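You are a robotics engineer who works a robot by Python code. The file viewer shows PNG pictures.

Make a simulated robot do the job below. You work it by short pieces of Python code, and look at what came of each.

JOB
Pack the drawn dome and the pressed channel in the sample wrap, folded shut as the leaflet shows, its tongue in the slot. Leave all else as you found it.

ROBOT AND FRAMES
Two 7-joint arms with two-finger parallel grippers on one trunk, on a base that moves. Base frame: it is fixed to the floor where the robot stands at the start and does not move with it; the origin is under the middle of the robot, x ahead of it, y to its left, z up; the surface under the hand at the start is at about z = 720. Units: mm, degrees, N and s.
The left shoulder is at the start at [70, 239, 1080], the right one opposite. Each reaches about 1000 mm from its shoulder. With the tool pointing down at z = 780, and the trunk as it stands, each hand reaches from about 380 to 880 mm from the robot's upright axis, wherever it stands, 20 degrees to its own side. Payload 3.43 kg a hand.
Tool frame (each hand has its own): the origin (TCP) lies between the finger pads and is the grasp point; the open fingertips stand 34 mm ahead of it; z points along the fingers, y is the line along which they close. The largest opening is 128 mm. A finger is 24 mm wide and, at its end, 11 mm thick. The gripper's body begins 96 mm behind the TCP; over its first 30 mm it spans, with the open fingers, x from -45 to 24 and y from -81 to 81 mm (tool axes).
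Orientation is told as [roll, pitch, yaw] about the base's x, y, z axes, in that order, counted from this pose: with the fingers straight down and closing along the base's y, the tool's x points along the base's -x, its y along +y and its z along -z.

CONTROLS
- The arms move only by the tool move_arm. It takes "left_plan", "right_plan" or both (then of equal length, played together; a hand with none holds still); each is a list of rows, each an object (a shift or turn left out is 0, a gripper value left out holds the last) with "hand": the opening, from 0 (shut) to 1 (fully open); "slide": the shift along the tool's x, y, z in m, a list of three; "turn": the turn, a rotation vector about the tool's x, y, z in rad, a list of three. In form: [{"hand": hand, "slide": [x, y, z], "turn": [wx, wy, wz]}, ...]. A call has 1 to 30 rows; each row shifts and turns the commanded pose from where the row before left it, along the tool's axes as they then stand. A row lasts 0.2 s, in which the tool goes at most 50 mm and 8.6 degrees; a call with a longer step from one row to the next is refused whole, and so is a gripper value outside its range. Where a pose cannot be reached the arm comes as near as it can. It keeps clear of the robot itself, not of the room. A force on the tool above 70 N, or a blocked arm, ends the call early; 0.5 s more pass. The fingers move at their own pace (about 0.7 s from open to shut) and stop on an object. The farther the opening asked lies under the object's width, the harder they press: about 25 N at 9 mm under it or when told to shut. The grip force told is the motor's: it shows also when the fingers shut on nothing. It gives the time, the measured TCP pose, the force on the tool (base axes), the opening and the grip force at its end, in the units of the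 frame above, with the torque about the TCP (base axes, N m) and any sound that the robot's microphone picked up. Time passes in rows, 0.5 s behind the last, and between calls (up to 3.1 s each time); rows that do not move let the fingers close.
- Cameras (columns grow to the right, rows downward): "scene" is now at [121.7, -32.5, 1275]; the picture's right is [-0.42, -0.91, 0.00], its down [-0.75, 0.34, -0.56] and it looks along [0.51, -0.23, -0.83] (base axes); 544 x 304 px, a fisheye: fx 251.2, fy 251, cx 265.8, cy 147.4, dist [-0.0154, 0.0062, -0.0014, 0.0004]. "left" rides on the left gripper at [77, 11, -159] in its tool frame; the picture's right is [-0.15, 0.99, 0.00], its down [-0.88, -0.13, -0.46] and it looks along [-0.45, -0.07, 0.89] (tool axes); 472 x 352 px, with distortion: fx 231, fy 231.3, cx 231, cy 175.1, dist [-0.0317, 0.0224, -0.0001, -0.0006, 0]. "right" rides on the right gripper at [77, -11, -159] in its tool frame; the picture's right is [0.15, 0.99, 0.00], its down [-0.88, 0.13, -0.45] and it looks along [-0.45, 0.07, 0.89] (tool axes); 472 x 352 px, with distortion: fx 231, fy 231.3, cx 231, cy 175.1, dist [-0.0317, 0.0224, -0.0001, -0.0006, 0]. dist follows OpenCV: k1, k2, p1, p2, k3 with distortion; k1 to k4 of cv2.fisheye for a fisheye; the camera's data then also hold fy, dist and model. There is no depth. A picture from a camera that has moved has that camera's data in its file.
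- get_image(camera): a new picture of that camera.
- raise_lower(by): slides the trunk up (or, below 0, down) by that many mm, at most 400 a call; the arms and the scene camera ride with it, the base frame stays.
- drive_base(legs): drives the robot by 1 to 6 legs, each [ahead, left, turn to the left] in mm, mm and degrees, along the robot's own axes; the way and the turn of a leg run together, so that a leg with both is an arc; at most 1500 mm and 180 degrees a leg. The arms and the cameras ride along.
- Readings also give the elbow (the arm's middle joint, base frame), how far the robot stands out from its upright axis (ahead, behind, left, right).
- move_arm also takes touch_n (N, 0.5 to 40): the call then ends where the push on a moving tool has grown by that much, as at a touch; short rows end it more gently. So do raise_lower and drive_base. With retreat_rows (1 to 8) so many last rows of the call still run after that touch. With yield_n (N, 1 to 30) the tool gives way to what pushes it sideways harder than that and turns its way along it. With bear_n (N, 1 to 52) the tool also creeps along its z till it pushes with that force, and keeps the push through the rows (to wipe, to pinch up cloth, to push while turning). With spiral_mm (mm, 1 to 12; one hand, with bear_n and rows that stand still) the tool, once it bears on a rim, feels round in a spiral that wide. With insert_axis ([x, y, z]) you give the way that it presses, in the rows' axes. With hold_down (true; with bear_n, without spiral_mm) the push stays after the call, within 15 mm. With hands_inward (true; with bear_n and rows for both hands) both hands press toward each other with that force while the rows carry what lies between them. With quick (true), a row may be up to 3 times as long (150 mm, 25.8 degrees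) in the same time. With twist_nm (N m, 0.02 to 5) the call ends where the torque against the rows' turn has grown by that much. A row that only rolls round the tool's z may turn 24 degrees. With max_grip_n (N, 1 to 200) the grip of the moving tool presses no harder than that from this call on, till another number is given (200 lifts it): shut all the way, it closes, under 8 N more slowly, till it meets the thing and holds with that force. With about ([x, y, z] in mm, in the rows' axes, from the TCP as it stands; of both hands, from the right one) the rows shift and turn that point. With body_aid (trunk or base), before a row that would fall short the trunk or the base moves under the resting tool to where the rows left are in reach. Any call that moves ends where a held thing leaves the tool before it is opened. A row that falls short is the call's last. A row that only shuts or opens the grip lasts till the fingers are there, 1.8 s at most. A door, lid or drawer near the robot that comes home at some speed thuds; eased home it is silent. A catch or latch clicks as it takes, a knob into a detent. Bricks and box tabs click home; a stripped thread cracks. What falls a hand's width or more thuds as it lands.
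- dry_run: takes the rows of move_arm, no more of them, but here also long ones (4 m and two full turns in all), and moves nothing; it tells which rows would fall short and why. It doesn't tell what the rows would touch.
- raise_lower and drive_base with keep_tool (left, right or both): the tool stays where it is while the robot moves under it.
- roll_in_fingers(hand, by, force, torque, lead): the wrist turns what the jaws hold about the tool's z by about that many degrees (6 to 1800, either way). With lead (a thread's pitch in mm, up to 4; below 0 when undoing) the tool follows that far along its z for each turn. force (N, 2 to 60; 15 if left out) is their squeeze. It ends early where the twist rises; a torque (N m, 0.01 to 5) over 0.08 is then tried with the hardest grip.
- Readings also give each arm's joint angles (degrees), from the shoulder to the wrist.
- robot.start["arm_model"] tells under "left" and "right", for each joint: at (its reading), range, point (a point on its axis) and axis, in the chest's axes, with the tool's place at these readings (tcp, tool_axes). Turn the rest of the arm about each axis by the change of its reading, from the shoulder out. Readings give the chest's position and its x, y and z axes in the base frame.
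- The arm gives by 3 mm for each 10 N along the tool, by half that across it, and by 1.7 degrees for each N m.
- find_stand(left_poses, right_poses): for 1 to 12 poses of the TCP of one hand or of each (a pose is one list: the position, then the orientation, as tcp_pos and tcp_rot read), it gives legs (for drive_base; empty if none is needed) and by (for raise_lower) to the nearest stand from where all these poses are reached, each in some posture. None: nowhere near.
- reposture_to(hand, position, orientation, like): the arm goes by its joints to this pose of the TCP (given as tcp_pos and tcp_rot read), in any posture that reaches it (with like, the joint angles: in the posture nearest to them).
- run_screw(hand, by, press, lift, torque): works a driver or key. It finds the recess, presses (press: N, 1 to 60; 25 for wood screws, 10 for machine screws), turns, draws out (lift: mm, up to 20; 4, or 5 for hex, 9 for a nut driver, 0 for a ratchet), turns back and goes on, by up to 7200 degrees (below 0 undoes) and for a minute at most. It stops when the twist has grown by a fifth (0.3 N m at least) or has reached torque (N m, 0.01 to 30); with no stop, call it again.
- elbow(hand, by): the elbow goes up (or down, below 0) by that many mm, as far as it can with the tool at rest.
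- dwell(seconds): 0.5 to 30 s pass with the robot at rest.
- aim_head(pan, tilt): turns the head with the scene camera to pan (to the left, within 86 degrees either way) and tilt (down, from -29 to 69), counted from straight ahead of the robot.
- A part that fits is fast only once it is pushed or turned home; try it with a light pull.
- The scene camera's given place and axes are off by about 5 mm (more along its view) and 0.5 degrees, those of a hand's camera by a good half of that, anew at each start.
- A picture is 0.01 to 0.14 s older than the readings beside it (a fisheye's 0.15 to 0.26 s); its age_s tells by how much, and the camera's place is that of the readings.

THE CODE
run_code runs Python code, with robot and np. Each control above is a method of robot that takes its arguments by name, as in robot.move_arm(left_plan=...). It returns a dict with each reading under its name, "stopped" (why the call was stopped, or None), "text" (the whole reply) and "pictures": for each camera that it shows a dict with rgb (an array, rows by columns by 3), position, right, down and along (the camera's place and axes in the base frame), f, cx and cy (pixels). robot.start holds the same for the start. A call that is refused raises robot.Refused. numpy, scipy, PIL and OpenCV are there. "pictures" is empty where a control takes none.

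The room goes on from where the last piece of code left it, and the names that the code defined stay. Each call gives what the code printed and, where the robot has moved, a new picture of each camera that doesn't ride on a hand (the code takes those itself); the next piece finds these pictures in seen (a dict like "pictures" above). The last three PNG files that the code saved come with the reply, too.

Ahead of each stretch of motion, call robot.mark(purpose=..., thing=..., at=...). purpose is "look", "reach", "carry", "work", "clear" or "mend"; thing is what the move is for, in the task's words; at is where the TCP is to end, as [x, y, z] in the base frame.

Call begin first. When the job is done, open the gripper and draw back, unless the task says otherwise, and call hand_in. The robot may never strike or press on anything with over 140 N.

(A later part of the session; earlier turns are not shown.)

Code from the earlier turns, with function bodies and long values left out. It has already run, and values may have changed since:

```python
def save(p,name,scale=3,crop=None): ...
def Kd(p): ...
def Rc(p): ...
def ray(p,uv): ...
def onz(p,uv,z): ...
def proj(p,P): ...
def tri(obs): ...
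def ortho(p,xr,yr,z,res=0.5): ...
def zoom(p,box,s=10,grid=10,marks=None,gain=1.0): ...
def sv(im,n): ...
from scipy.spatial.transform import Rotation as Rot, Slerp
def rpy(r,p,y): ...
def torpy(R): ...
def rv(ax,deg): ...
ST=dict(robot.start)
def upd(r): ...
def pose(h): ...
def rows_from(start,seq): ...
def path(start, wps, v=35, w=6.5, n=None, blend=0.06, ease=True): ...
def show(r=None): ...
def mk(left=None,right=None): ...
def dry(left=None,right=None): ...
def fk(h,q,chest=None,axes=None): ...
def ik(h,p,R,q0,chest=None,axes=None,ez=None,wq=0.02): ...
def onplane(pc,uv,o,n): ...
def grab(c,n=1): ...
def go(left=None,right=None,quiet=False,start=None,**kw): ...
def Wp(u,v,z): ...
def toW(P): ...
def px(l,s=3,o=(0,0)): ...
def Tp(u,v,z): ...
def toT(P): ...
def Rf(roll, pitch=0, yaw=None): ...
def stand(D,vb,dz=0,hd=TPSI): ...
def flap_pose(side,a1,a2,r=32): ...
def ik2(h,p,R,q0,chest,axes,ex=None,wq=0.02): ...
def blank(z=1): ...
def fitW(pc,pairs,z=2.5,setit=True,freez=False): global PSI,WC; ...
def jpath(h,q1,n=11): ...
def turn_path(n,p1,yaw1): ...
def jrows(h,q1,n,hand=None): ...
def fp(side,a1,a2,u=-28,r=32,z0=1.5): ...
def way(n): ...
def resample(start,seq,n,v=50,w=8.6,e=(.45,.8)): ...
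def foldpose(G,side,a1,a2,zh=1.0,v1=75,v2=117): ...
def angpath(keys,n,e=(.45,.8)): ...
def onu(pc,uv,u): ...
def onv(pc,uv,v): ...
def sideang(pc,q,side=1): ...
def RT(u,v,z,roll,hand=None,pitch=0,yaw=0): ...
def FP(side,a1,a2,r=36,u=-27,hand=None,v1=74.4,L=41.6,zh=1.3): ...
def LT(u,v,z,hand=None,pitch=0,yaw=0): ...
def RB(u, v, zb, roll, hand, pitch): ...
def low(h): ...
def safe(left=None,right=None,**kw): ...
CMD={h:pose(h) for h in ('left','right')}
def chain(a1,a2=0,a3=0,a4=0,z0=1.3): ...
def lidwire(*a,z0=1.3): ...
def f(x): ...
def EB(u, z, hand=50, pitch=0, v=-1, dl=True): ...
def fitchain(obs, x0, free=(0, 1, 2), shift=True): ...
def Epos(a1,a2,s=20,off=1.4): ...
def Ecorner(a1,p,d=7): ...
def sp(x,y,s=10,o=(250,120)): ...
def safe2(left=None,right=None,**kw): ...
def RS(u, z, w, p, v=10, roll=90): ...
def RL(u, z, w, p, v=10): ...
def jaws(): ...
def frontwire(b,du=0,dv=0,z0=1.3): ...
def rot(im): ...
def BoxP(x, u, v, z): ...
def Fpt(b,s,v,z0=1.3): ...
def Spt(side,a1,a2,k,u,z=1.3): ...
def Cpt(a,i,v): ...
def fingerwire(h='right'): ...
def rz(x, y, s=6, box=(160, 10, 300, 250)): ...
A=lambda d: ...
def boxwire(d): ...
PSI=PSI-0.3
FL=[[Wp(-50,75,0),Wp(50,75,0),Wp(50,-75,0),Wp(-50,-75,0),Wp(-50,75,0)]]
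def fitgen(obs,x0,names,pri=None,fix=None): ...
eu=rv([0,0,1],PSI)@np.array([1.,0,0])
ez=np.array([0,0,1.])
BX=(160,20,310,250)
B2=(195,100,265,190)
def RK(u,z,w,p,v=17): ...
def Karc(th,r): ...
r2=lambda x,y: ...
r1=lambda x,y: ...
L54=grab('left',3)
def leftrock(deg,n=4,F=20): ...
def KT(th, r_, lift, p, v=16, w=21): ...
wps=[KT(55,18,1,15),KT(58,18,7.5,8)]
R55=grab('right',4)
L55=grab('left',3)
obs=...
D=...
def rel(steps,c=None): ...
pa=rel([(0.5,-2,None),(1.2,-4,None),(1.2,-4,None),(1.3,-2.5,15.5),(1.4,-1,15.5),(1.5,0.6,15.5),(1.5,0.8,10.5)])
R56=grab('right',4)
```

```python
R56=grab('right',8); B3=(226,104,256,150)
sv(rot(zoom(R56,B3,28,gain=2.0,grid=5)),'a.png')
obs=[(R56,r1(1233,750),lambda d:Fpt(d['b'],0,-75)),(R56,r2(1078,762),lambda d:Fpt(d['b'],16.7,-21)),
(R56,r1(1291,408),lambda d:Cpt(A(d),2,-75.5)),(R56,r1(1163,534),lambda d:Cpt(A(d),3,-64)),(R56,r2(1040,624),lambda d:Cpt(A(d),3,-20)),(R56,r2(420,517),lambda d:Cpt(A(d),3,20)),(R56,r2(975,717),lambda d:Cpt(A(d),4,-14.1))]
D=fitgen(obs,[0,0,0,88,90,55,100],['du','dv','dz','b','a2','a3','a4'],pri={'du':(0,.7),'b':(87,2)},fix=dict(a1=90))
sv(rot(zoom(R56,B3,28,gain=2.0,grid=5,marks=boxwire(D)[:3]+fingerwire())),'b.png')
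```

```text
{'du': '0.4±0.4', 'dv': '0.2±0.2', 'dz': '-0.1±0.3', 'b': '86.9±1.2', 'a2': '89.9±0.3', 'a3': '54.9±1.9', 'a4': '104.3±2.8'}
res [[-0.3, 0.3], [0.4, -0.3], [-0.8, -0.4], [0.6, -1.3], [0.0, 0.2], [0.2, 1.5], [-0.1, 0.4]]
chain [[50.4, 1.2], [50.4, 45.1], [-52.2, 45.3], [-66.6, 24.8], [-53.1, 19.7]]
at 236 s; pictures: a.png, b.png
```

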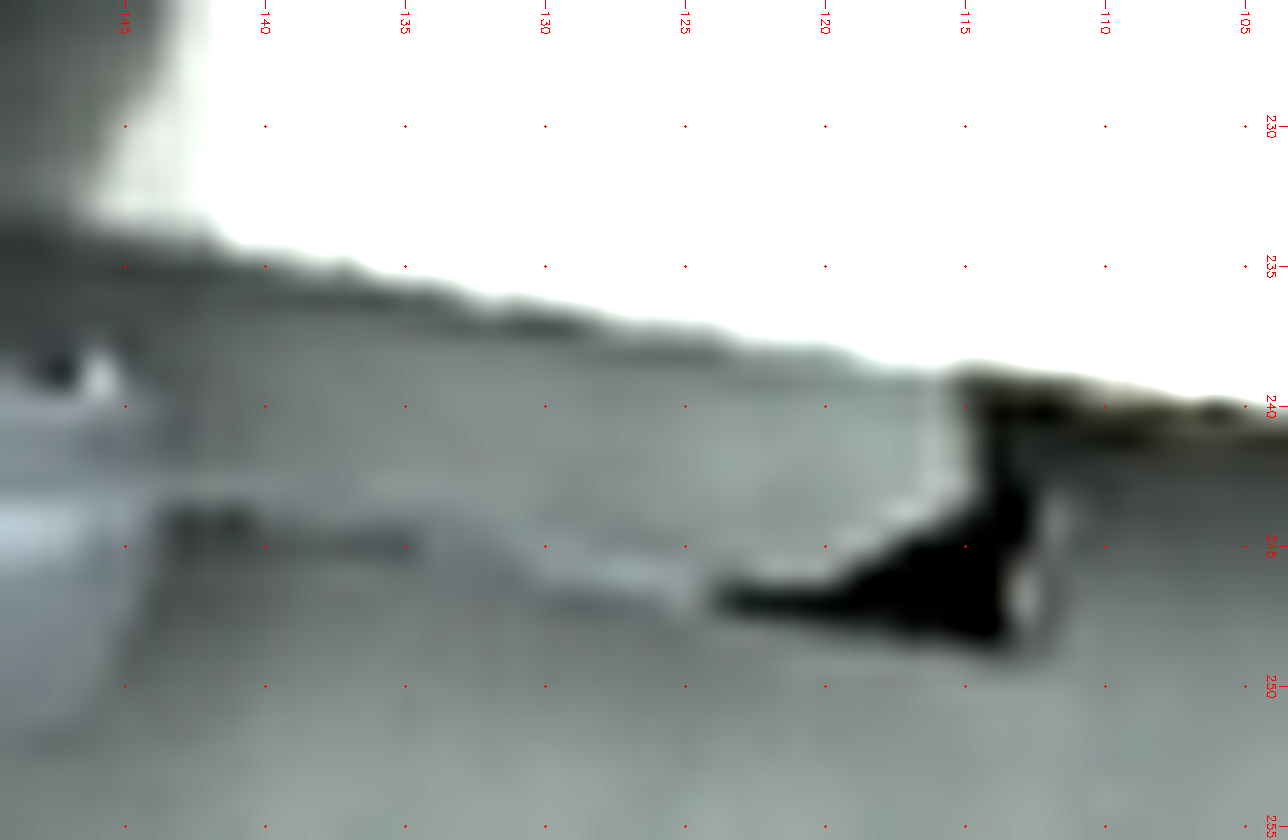

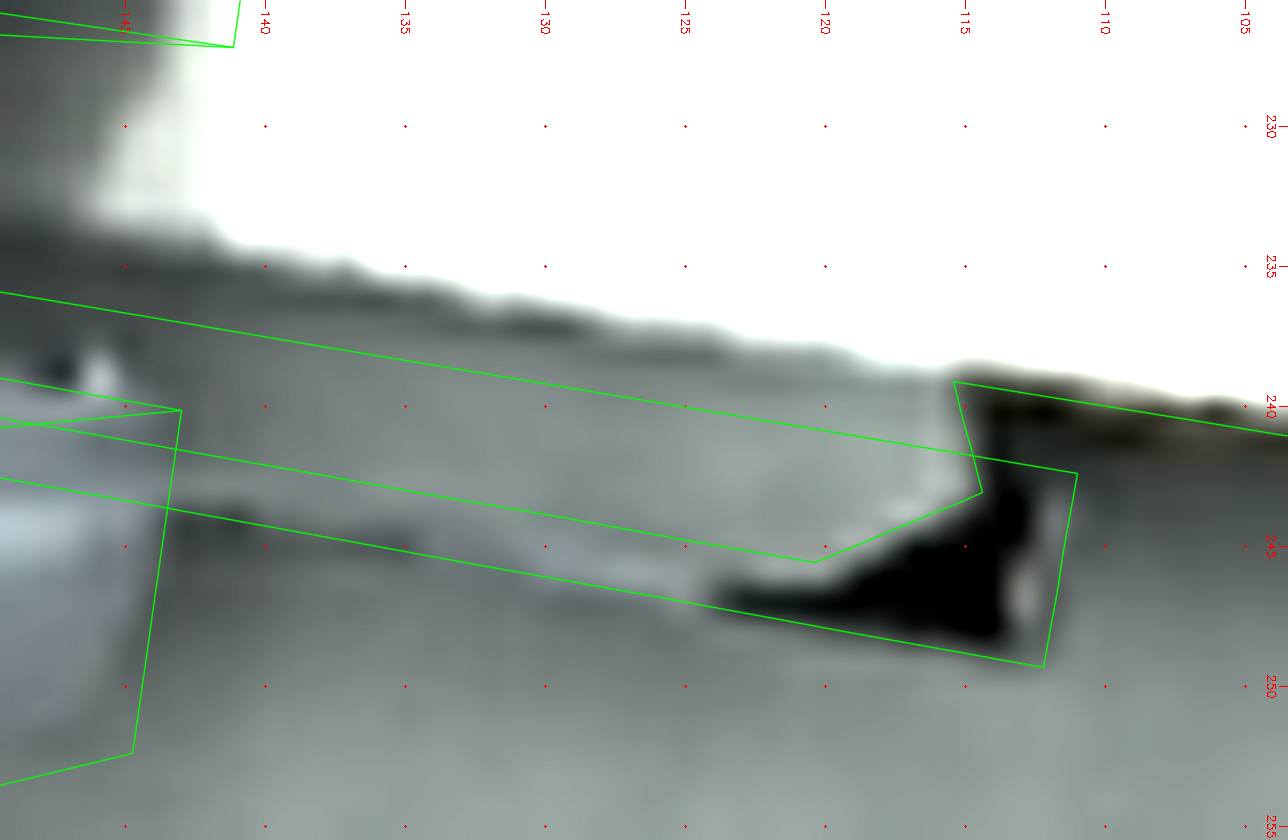

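```python
def relrot(steps,about,c=None):  # steps: du,dz,pitch-down deg,opening; turning about a point
    c=c or CMD['right']; ax=rv([0,0,1],PSI)@np.array([0,1.,0]); P=c[0]+c[1]@np.array(about,float); o=[]
    for a,b,d,w in steps:
        Q=Rot.from_rotvec(ax*np.radians(d)).as_matrix(); o.append((P+Q@(c[0]-P)+eu*a+ez*b,Q@c[1],w))
    return o
pa=relrot([(1,0.3,0,None),(2,0.4,0.5,None),(3,0.2,1.2,None),(4,0,2,None),(5,-0.3,2.8,None)],[0,0,34])
robot.mark(purpose='work',thing='sample wrap tongue',at=[float(x) for x in pa[-1][0]])
r=safe2(right=pa,touch_n=12)
print(low('left'), jaws())
R57=grab('right',6)
sv(rot(zoom(R57,BX,6,gain=1.0)),'a.png'); sv(rot(zoom(R57,B3,28,gain=1.8,grid=5)),'b.png')
```

```text
right meas-summed cmd [0. 0. 0.] [0. 0. 0.]
t 237.7 stopped: stopped in row 5 (right hand): the held thing left the tool; the commanded pose is now the measured one | chest [-290.5, -410.6, 1059.1] base [-292.4, -415.6, 8.2]
left [268.5, -362.8, 800.1] [-0.1, 2.5, 10.8] F [4.5, 1.4, 20.7] T [0.18, -0.26, -0.1] w 49.8 g 0.0 
    q [102.2, 9.6, -110.1, 95.0, 103.5, -71.6, 83.2] elbow [152.2, -63.4, 1139.1]
right [129.1, -367.9, 742.5] [-95.3, 0.0, 100.2] F [-2.6, -0.8, 1.6] T [0.01, -0.07, -0.04] w 10.9 g 1.5 
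    q [-2.5, 16.2, -66.0, 125.5, -82.8, -66.2, -18.9] elbow [-179.6, -726.8, 639.8]
    ["right joints allow a turn about the tool's z of: [190.0, -150.0]", 'stopped in row 5 (right hand): the held thing left the tool; the commanded pose is now the measured one']
[[ 33.3 -27.3  46.7]
 [ 33.   22.5  46.6]] {'Lc': array([-56. ,  17.9,   9.3]), 'S': array([-57. ,  17.9,  20.2]), 'K': array([-58. ,  17.9,  31.1])}
at 238 s; pictures: scene, a.png, b.png
```

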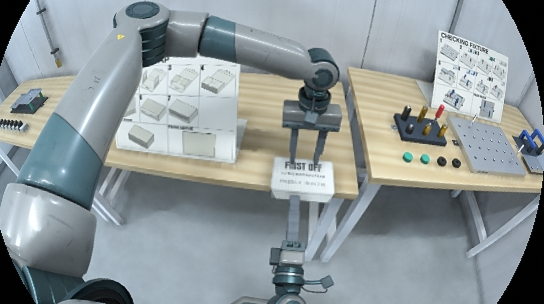

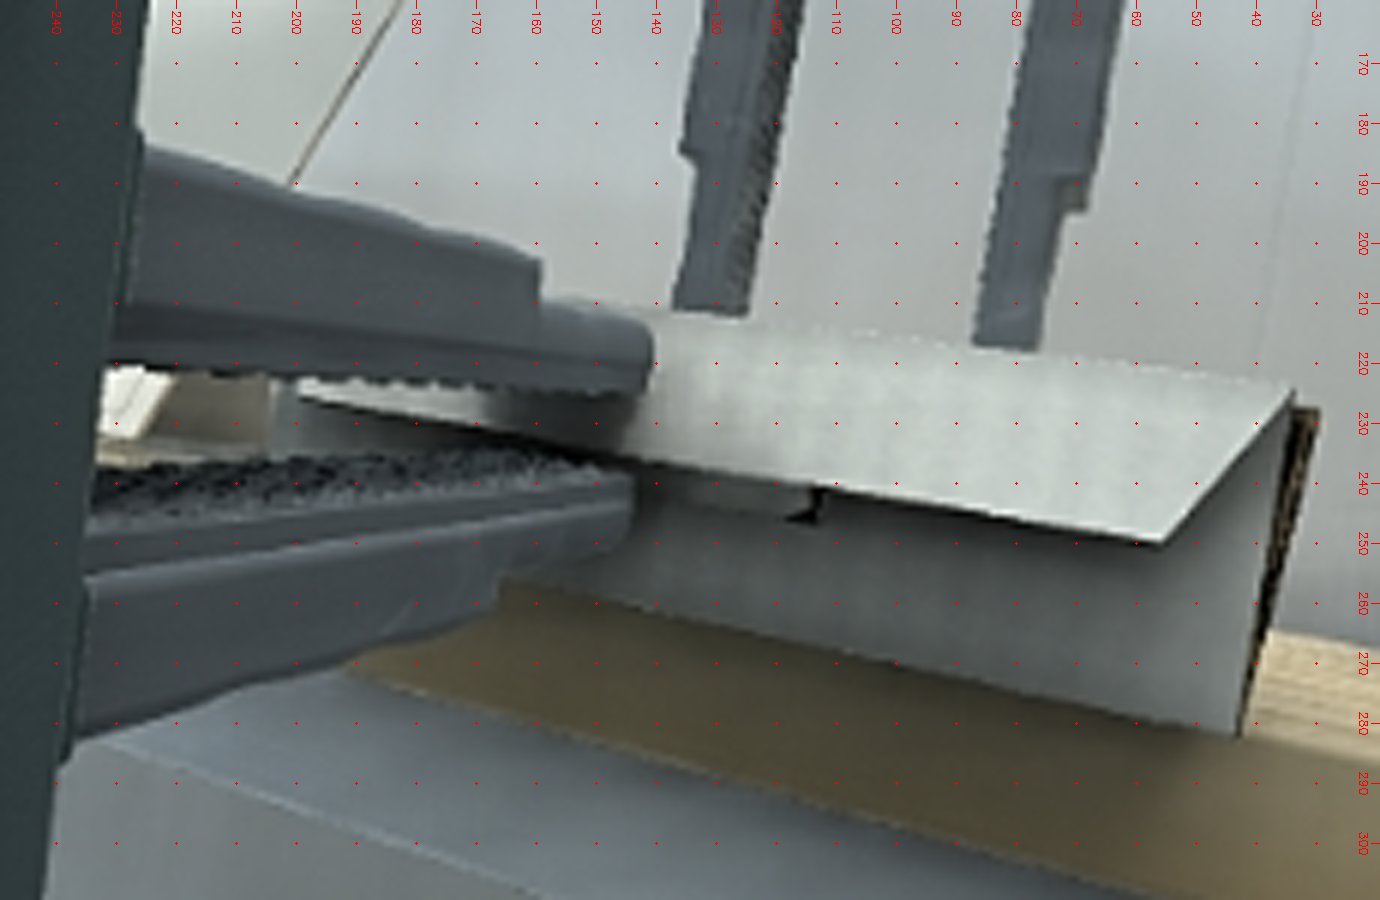

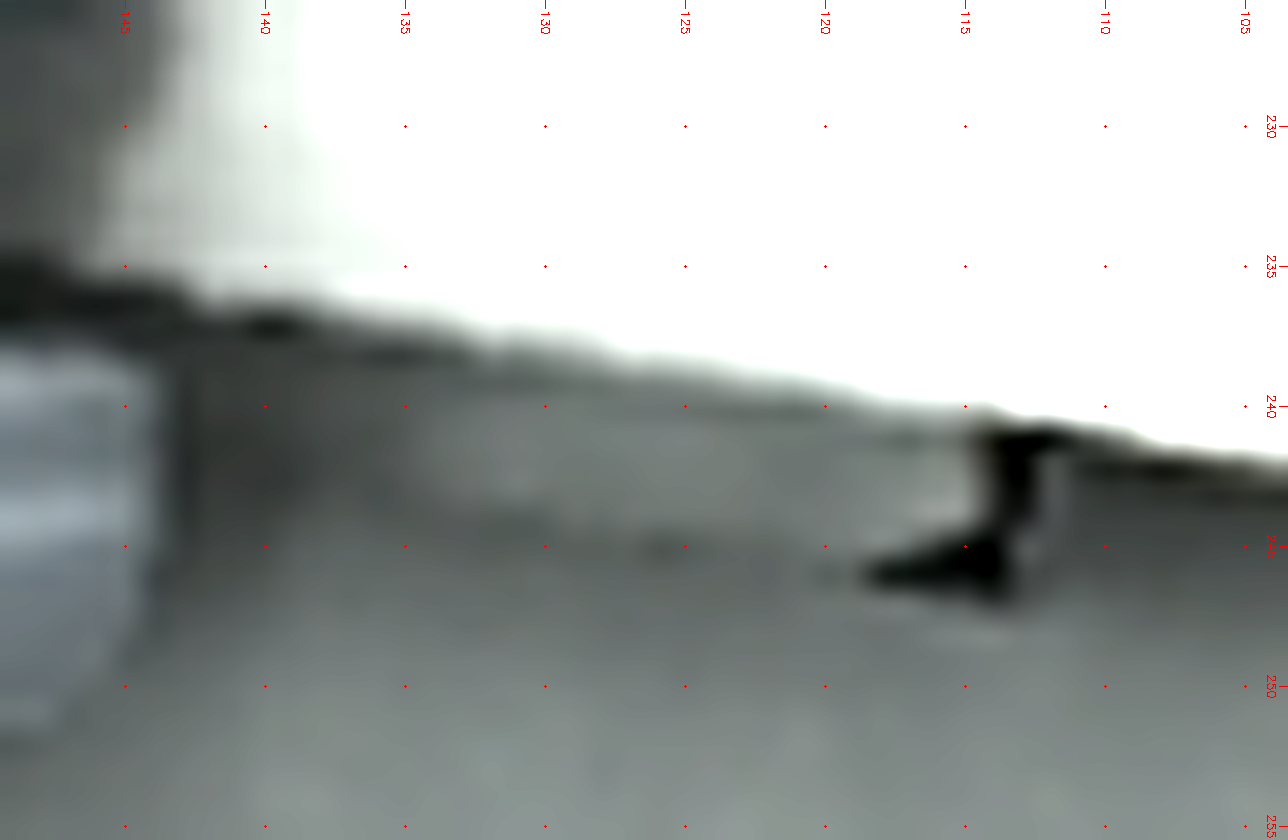

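```python
r3=lambda x,y:rz(x,y,28,B3)
L57=grab('left',3); S57=grab('scene',3)
obs=[(R57,r1(1237,739),lambda d:Fpt(d['b'],0,-75)),(R57,r3(1040,618),lambda d:Fpt(d['b'],16.7,-21)),
(R57,r1(1296,392),lambda d:Cpt(A(d),2,-75.5)),(R57,r1(1163,545),lambda d:Cpt(A(d),3,-64)),(R57,r3(980,425),lambda d:Cpt(A(d),3,-20)),(R57,r1(298,393),lambda d:Cpt(A(d),3,64))]
D=fitgen(obs,[0,0,0,88,90,62],['du','dv','dz','b','a2','a3'],pri={'du':(1,1),'b':(87,2)},fix=dict(a1=90,a4=97))
sv(rot(zoom(R57,B3,28,gain=2.0,grid=5,marks=boxwire(D)[:3])),'b.png')
sv(np.vstack([zoom(L55,(130,110,340,190),7,gain=0.85),zoom(L57,(130,110,340,190),7,gain=0.85)]),'d.png')
sv(zoom(S57,(250,130,360,230),10),'c.png')
```

```text
{'du': '1.9±0.5', 'dv': '-0.9±0.2', 'dz': '-1.2±0.3', 'b': '86.9±1.2', 'a2': '89.4±0.3', 'a3': '66.2±2.2'}
res [[-0.3, 0.6], [0.3, -0.3], [-1.3, -0.3], [0.2, -1.1], [-0.0, 0.3], [1.5, 1.6]]
chain [[51.9, 0.1], [51.9, 44.0], [-50.7, 45.0], [-61.0, 22.2], [-47.3, 18.0]]
at 238 s; pictures: b.png, d.png, c.png
```

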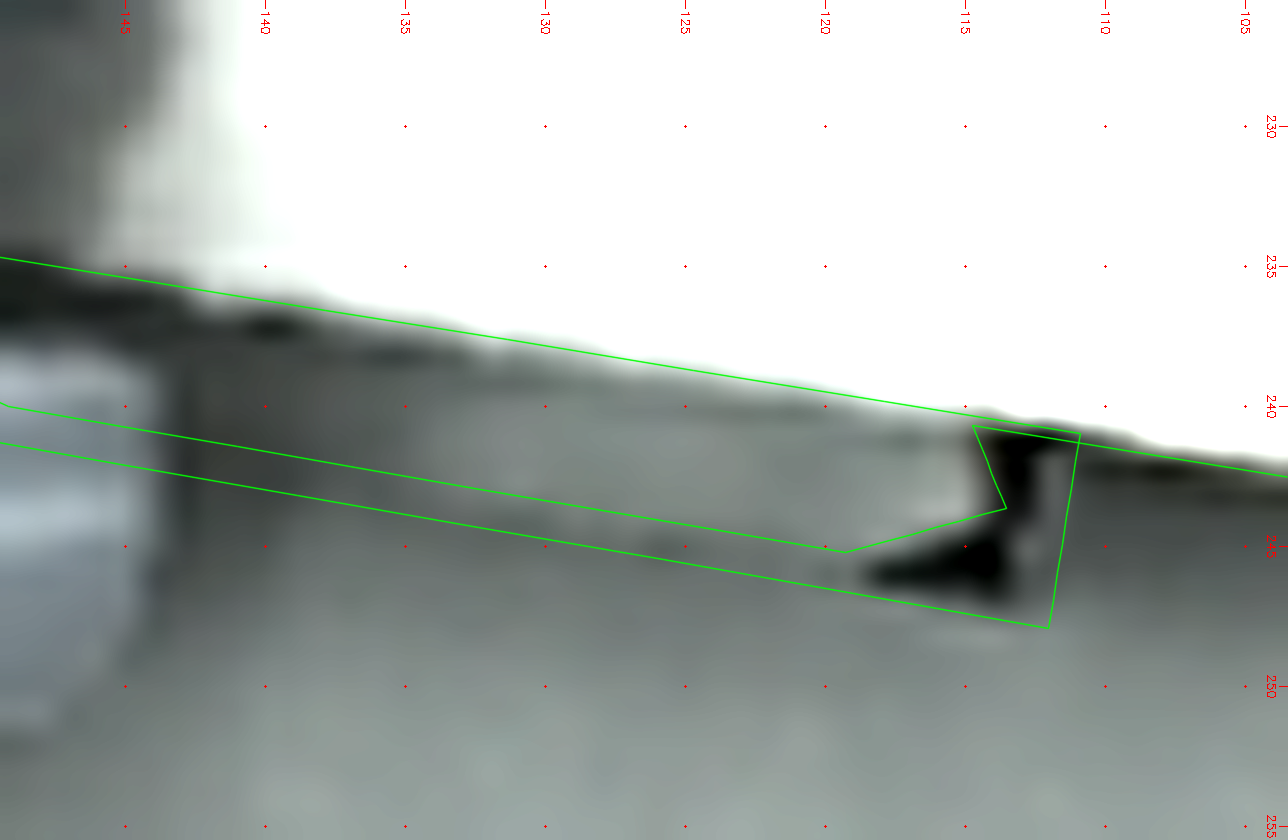

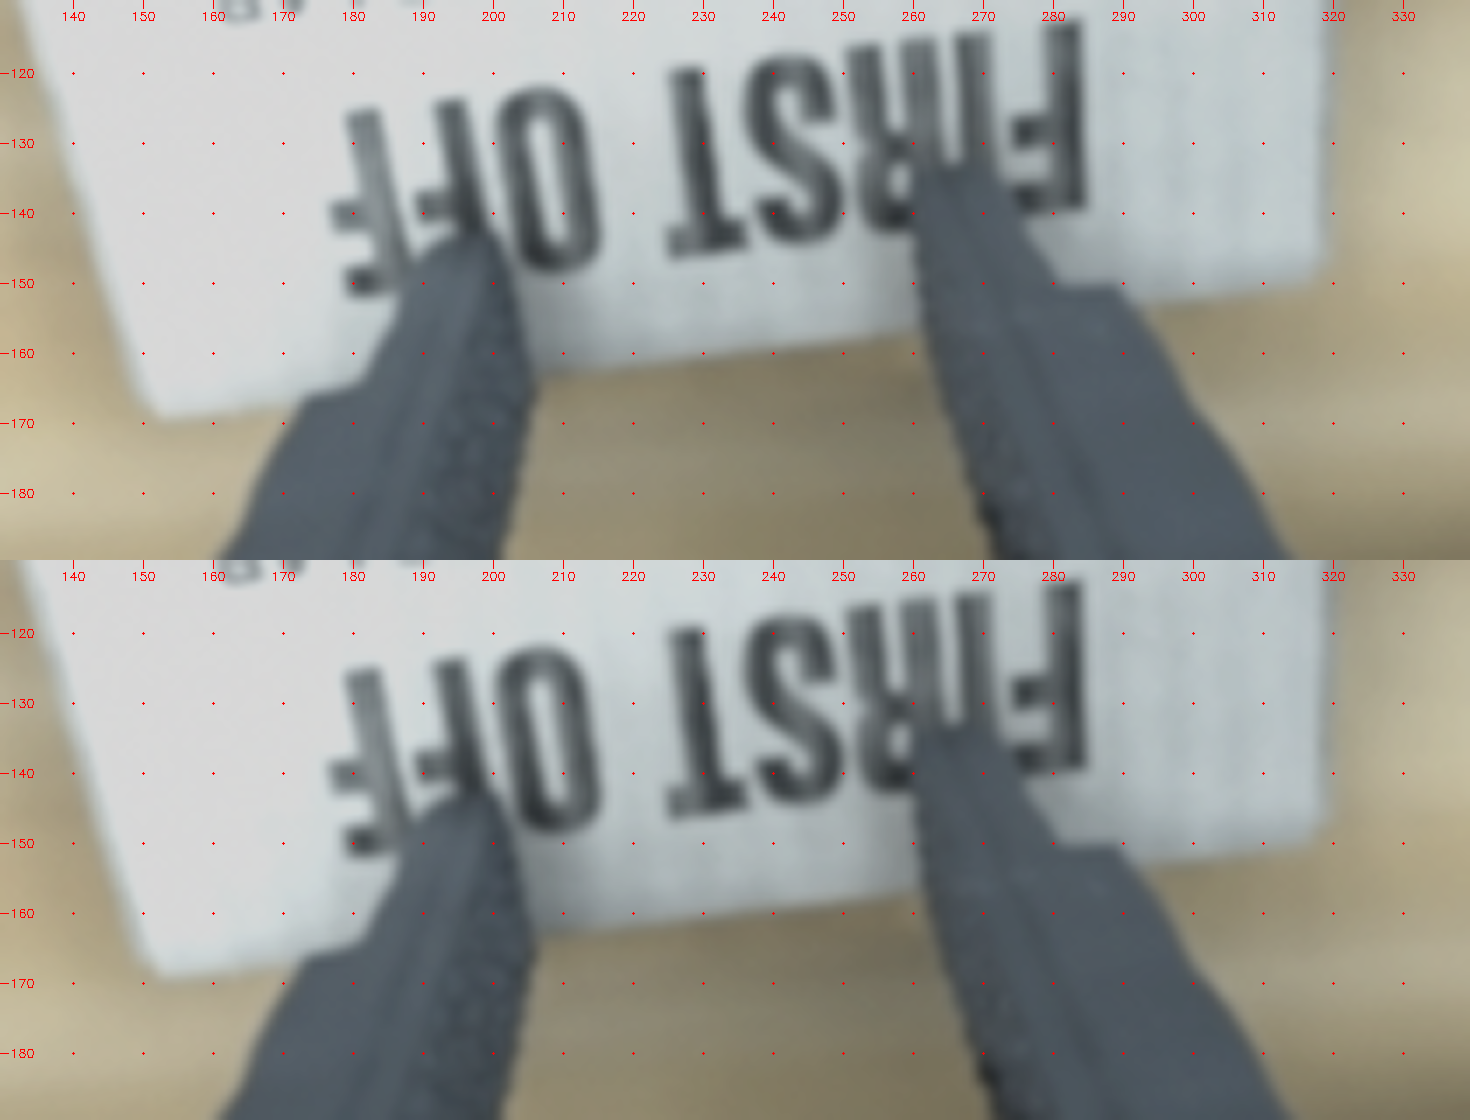

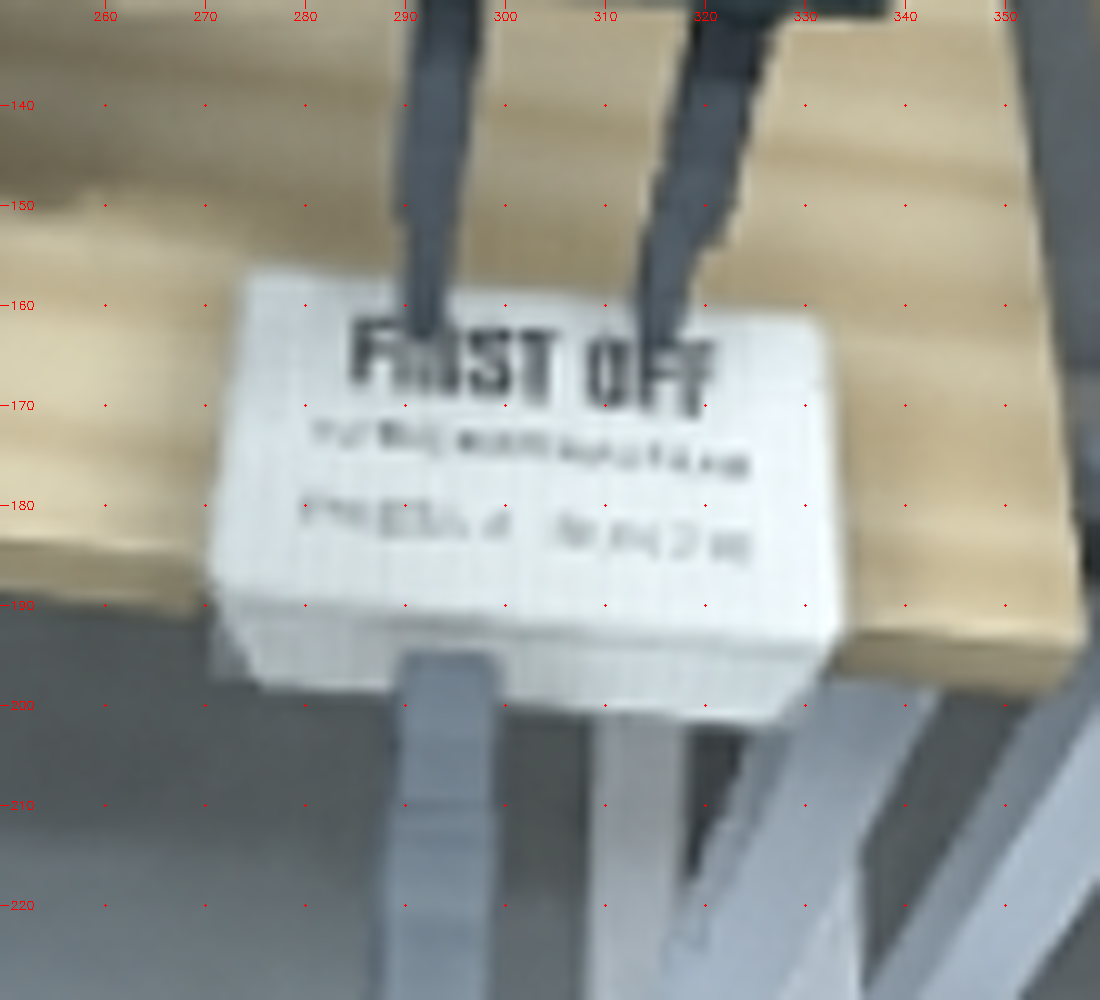

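```python
pa=relrot([(1.2,-0.8,0.6,None),(2.2,-2.2,1.4,None),(3.2,-3.8,2.2,None),(4.2,-5.4,3,None),(5.3,-6.8,3.8,None),(6.5,-7.8,4.6,None),(7.6,-8.3,5.3,None),(8.6,-8.5,5.6,None)],[0,0,34])
robot.mark(purpose='work',thing='sample wrap tongue',at=[float(x) for x in pa[-1][0]])
r=safe2(right=pa,touch_n=12)
print(low('left'), jaws())
R58=grab('right',6); S58=grab('scene',3)
sv(rot(zoom(R58,BX,6,gain=1.0)),'a.png'); sv(rot(zoom(R58,(216,104,246,150),28,gain=1.3,grid=5)),'b.png'); sv(zoom(S58,(250,130,360,230),10),'c.png')
```

```text
right meas-summed cmd [-1.1 -0.5  2.4] [ 0.4 -0.4 -0.1]
t 239.8 stopped: None | chest [-291.5, -410.5, 1059.0] base [-292.5, -415.7, 8.2]
left [268.6, -362.9, 800.1] [-0.2, 2.5, 10.9] F [5.8, 1.6, 20.1] T [0.22, -0.29, -0.11] w 49.8 g 0.1 
    q [102.1, 9.6, -110.1, 94.9, 103.4, -71.5, 83.2] elbow [155.6, -64.7, 1137.2]
right [136.3, -366.9, 739.7] [-90.2, -0.3, 100.1] F [-10.1, -2.1, 6.4] T [-0.03, -0.36, -0.06] w 11.4 g 3.4 
    q [-2.6, 15.0, -64.5, 127.7, -75.7, -67.2, -24.7] elbow [-179.8, -718.3, 638.6]
    ["right joints allow a turn about the tool's z of: [200.0, -160.0]", 'heard: click']
[[ 33.4 -27.5  46.7]
 [ 33.   22.3  46.6]] {'Lc': array([-50.1,  17.6,   3.1]), 'S': array([-50.1,  17.6,  14.1]), 'K': array([-50.2,  17.5,  25.5])}
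at 240 s; pictures: scene, a.png, b.png, c.png
```

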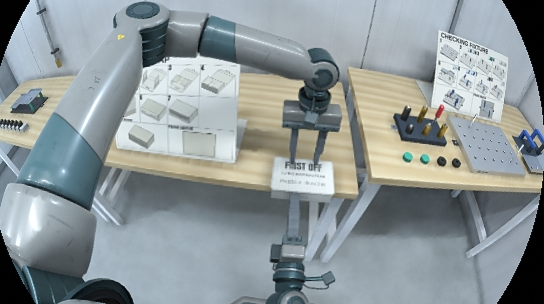

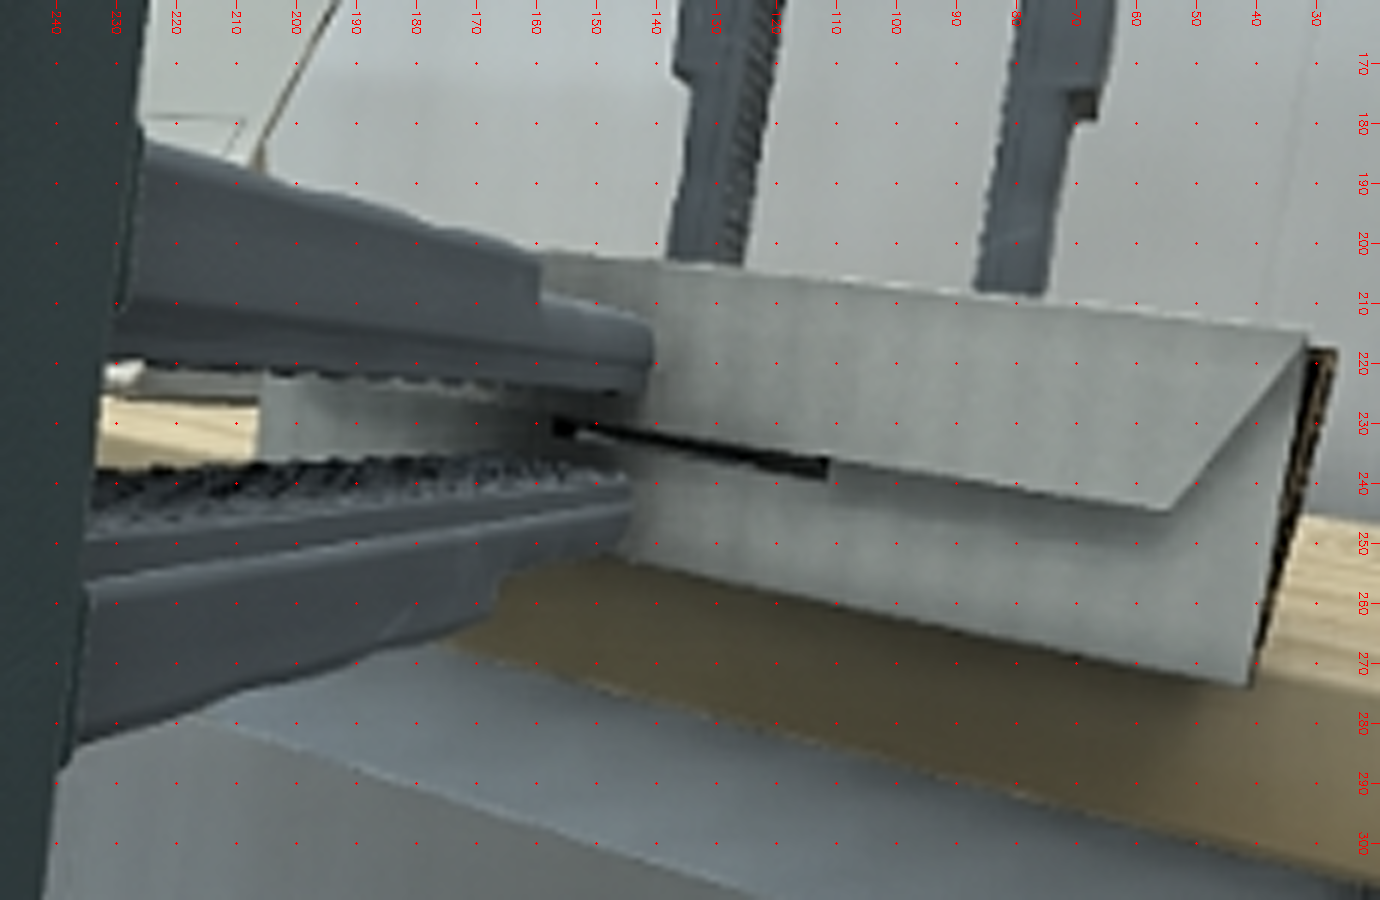

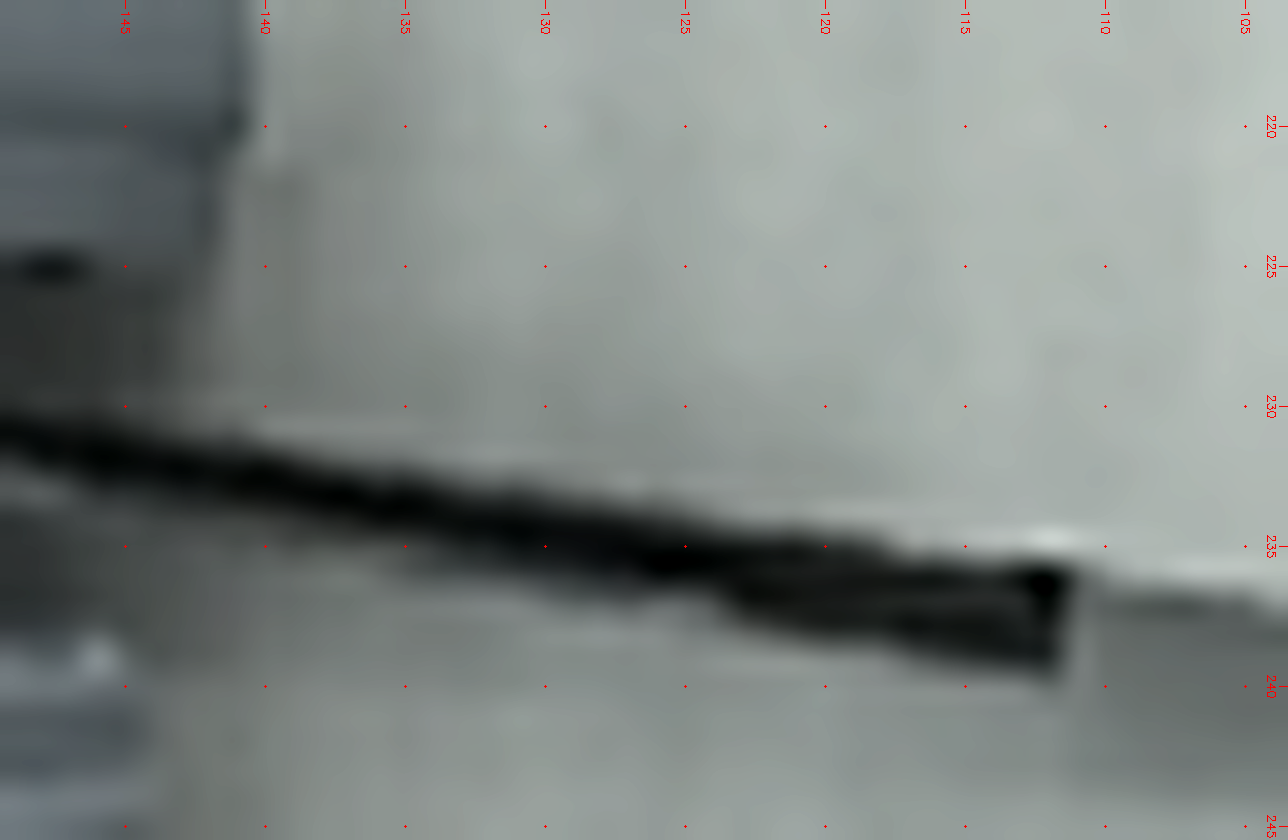

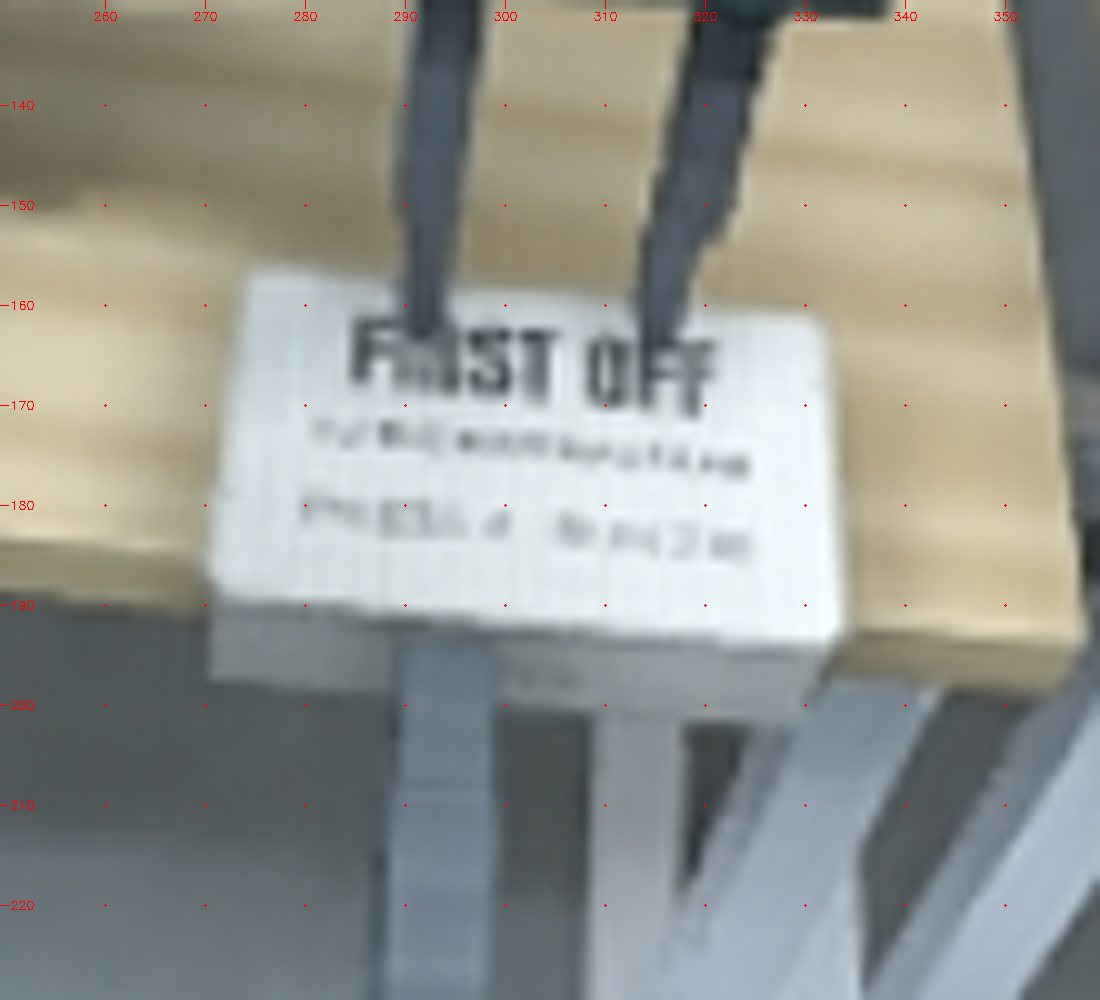

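```python
pa=rel([(-2,1.2,None),(-4.5,2,None),(-7,2,None),(-9,2,None)])
robot.mark(purpose='clear',thing='sample wrap tongue',at=[float(x) for x in pa[-1][0]])
r=safe2(right=pa)
print(low('left'), jaws())
R59=grab('right',6); S59=grab('scene',3); L59=grab('left',4)
sv(rot(zoom(R59,BX,6,gain=1.0)),'a.png'); sv(zoom(L59,(90,0,360,200),5,gain=0.9),'b.png'); sv(zoom(S59,(250,130,360,230),10),'c.png')
```

```text
right meas-summed cmd [2.1 0.6 0.1] [ 0.2  0.1 -0.1]
t 241.1 stopped: None | chest [-290.5, -409.8, 1058.8] base [-292.3, -415.7, 8.2]
left [268.7, -362.8, 800.2] [-0.1, 2.6, 11.0] F [3.5, 0.5, 18.2] T [0.16, -0.2, -0.09] w 49.8 g 0.1 
    q [102.2, 9.7, -110.0, 95.1, 103.6, -71.6, 83.3] elbow [153.5, -60.4, 1136.4]
right [130.7, -367.4, 739.4] [-89.6, -0.2, 100.1] F [-0.1, -0.2, -0.4] T [0.01, 0.0, 0.01] w 10.3 g 0.1 
    q [-3.3, 14.9, -64.8, 128.4, -75.7, -67.5, -25.4] elbow [-186.0, -720.3, 638.4]
    ["right joints allow a turn about the tool's z of: [200.0, -150.0]"]
[[ 33.5 -27.4  46.8]
 [ 33.   22.4  46.7]] {'Lc': array([-55.8,  18.1,   3. ]), 'S': array([-55.8,  18.1,  14. ]), 'K': array([-55.7,  18.1,  24.3])}
at 241 s; pictures: scene, a.png, b.png, c.png
```

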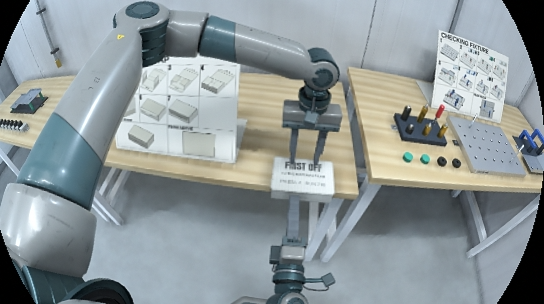

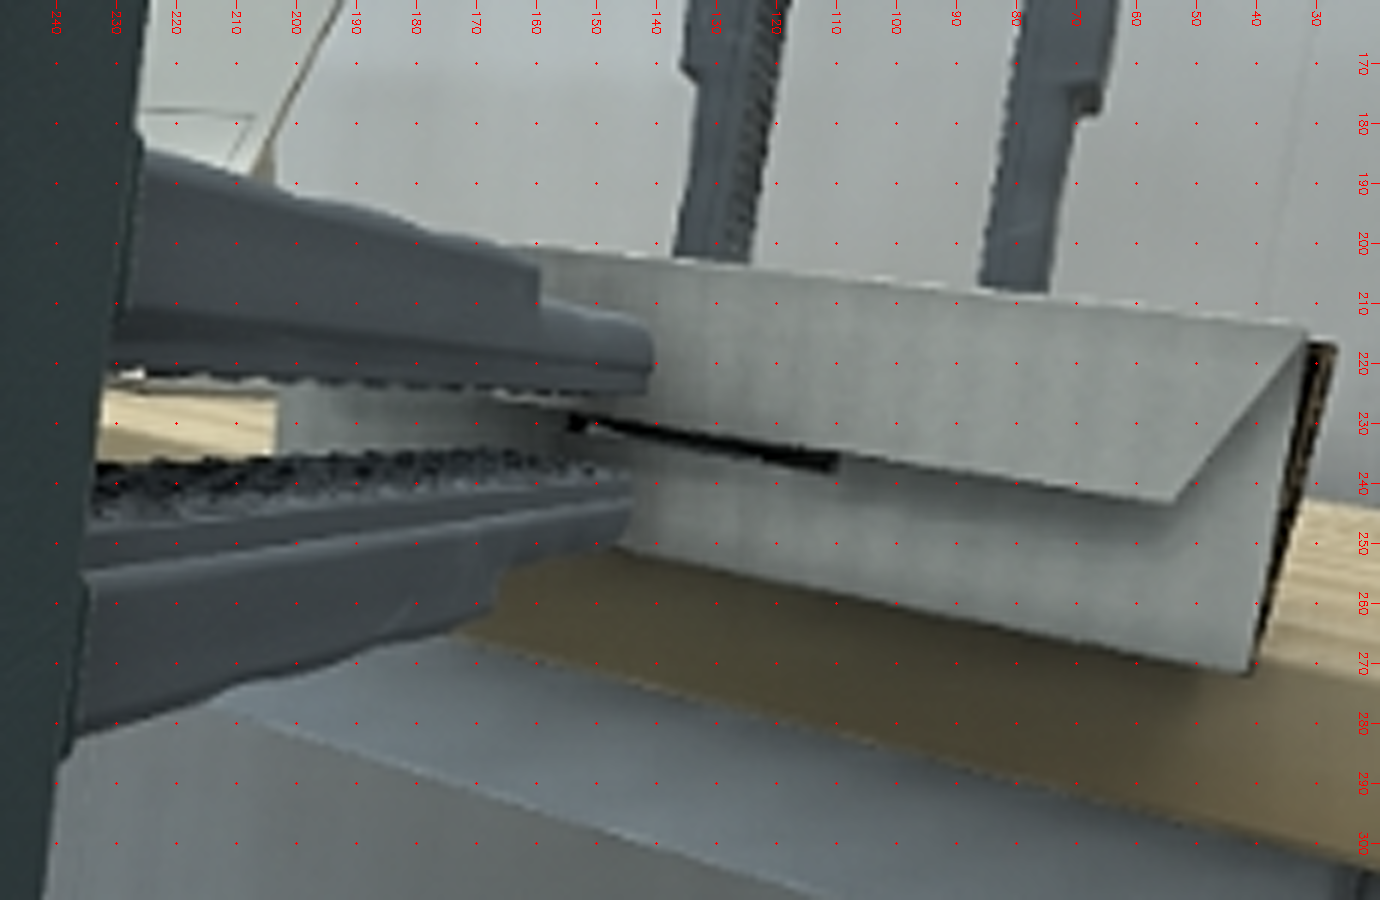

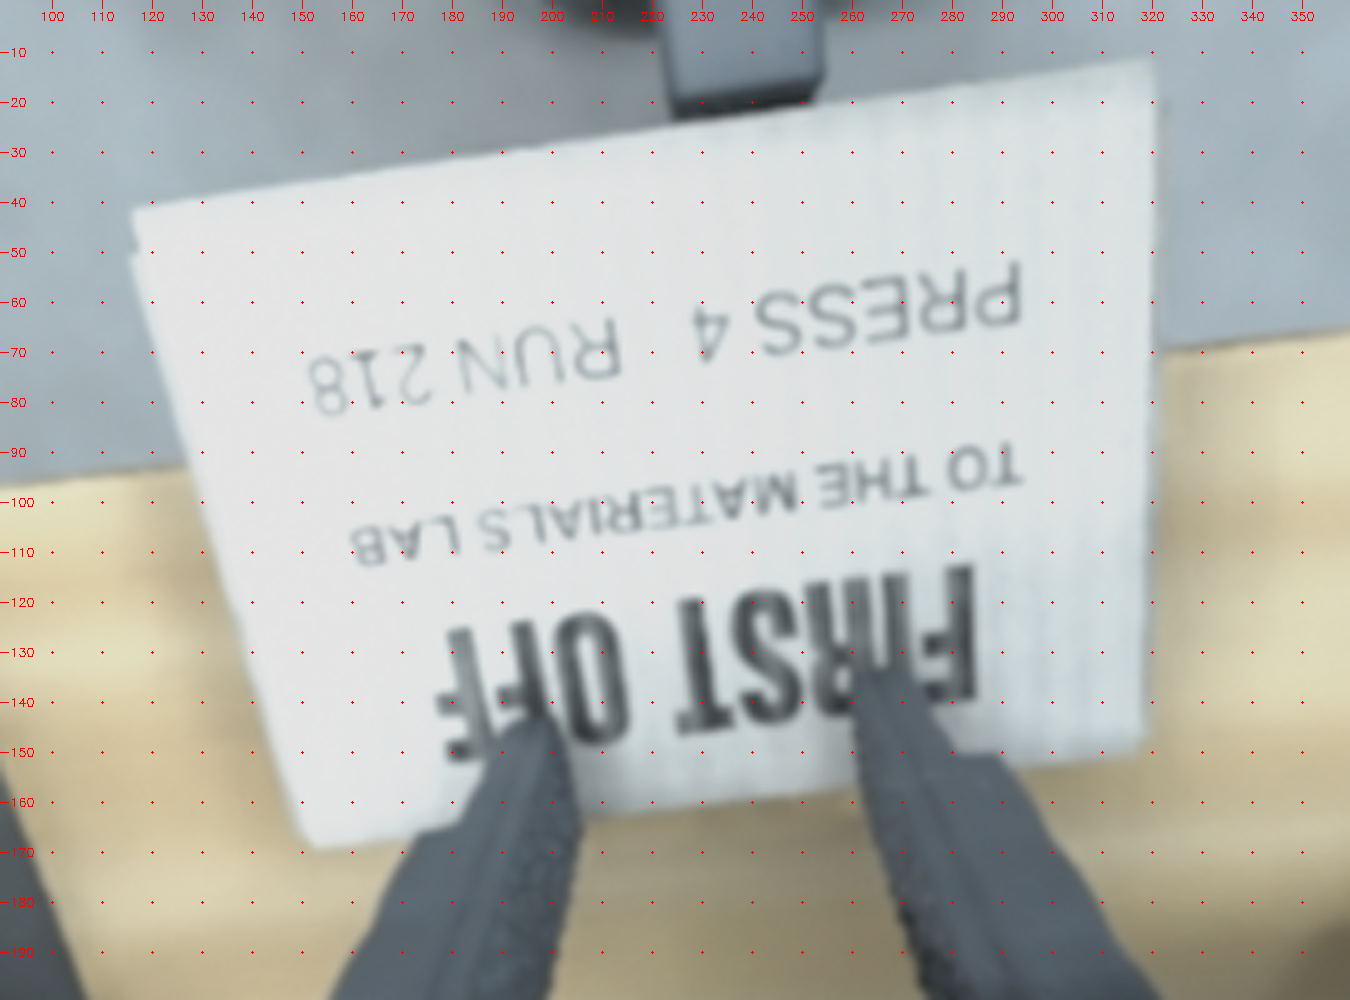

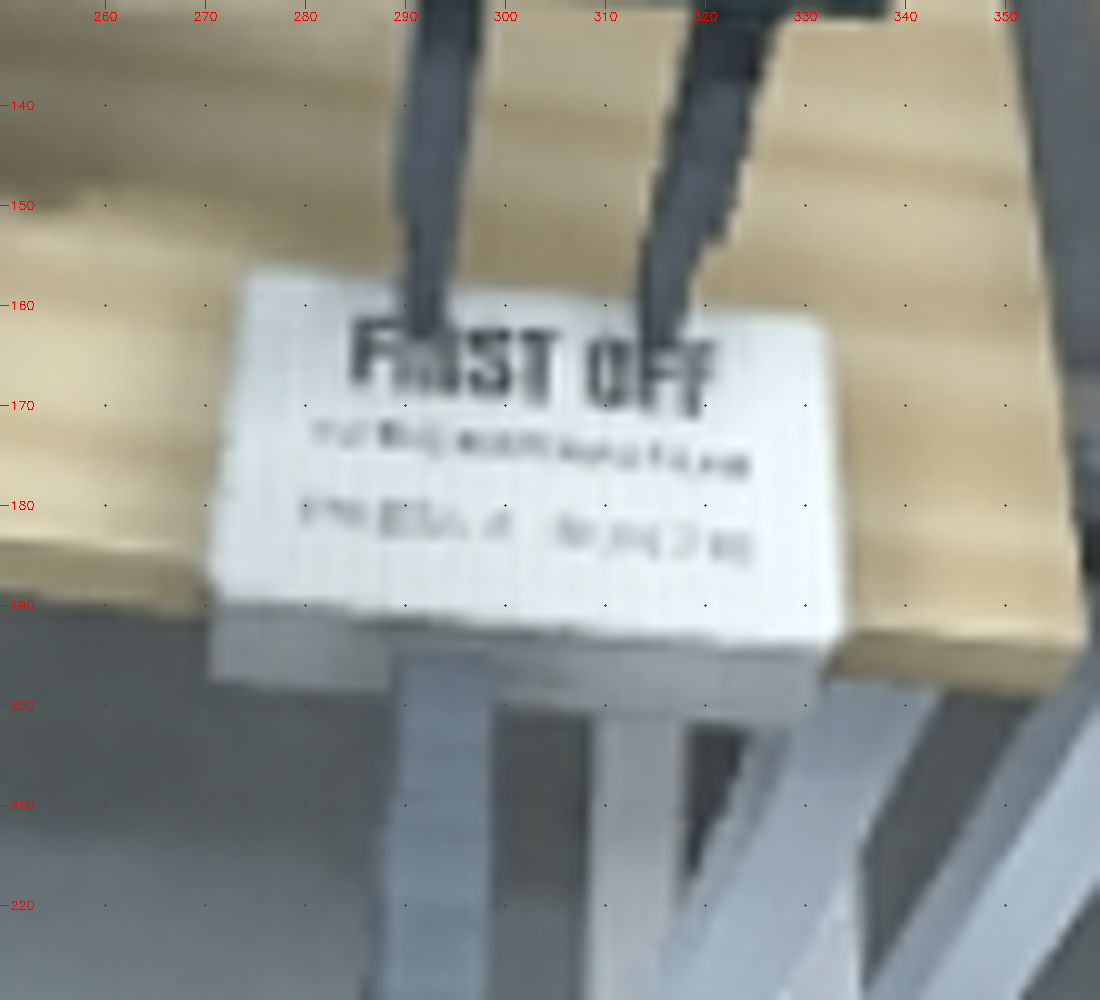

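```python
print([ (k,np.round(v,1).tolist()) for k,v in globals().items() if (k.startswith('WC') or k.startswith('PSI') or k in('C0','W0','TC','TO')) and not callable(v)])
p,R=pose('left')
wps=[(p+eu*2+ez*8,R,None),(p+eu*3+ez*25,R,None),(p+eu*25+ez*135,R,128)]
robot.mark(purpose='clear',thing='sample wrap lid',at=[float(x) for x in wps[-1][0]])
pa=[(p+eu*1.2+ez*2,R,None),(p+eu*2+ez*5,R,None),(p+eu*2+ez*10,R,None),(p+eu*3+ez*20,R,None)]
pa+=path(pa[-1],wps[2:],v=25)
r=safe(left=pa)
R60=grab('right',6); S60=grab('scene',3); L60=grab('left',4)
sv(rot(zoom(R60,BX,6,gain=1.0)),'a.png'); sv(zoom(L60,(0,0,472,352),3,gain=0.9),'b.png'); 
s0=robot.start['pictures']['scene']; sv(zoom(s0,(0,0,544,304),2,grid=50,marks=FL+[[P+eu*90 for P in FL[0]]]),'c.png')
```

```text
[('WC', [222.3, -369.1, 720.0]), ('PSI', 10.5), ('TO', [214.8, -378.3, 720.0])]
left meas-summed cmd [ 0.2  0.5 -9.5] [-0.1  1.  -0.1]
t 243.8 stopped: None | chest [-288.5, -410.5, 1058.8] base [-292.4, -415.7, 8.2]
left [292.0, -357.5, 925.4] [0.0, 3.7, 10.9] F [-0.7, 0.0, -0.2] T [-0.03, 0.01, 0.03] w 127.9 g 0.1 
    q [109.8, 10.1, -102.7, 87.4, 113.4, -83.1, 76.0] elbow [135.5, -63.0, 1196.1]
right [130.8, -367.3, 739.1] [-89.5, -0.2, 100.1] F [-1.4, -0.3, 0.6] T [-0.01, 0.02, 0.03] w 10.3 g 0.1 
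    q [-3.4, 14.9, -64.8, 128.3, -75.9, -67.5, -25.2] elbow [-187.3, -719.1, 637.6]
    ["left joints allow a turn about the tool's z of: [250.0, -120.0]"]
at 244 s; pictures: scene, a.png, b.png, c.png
```

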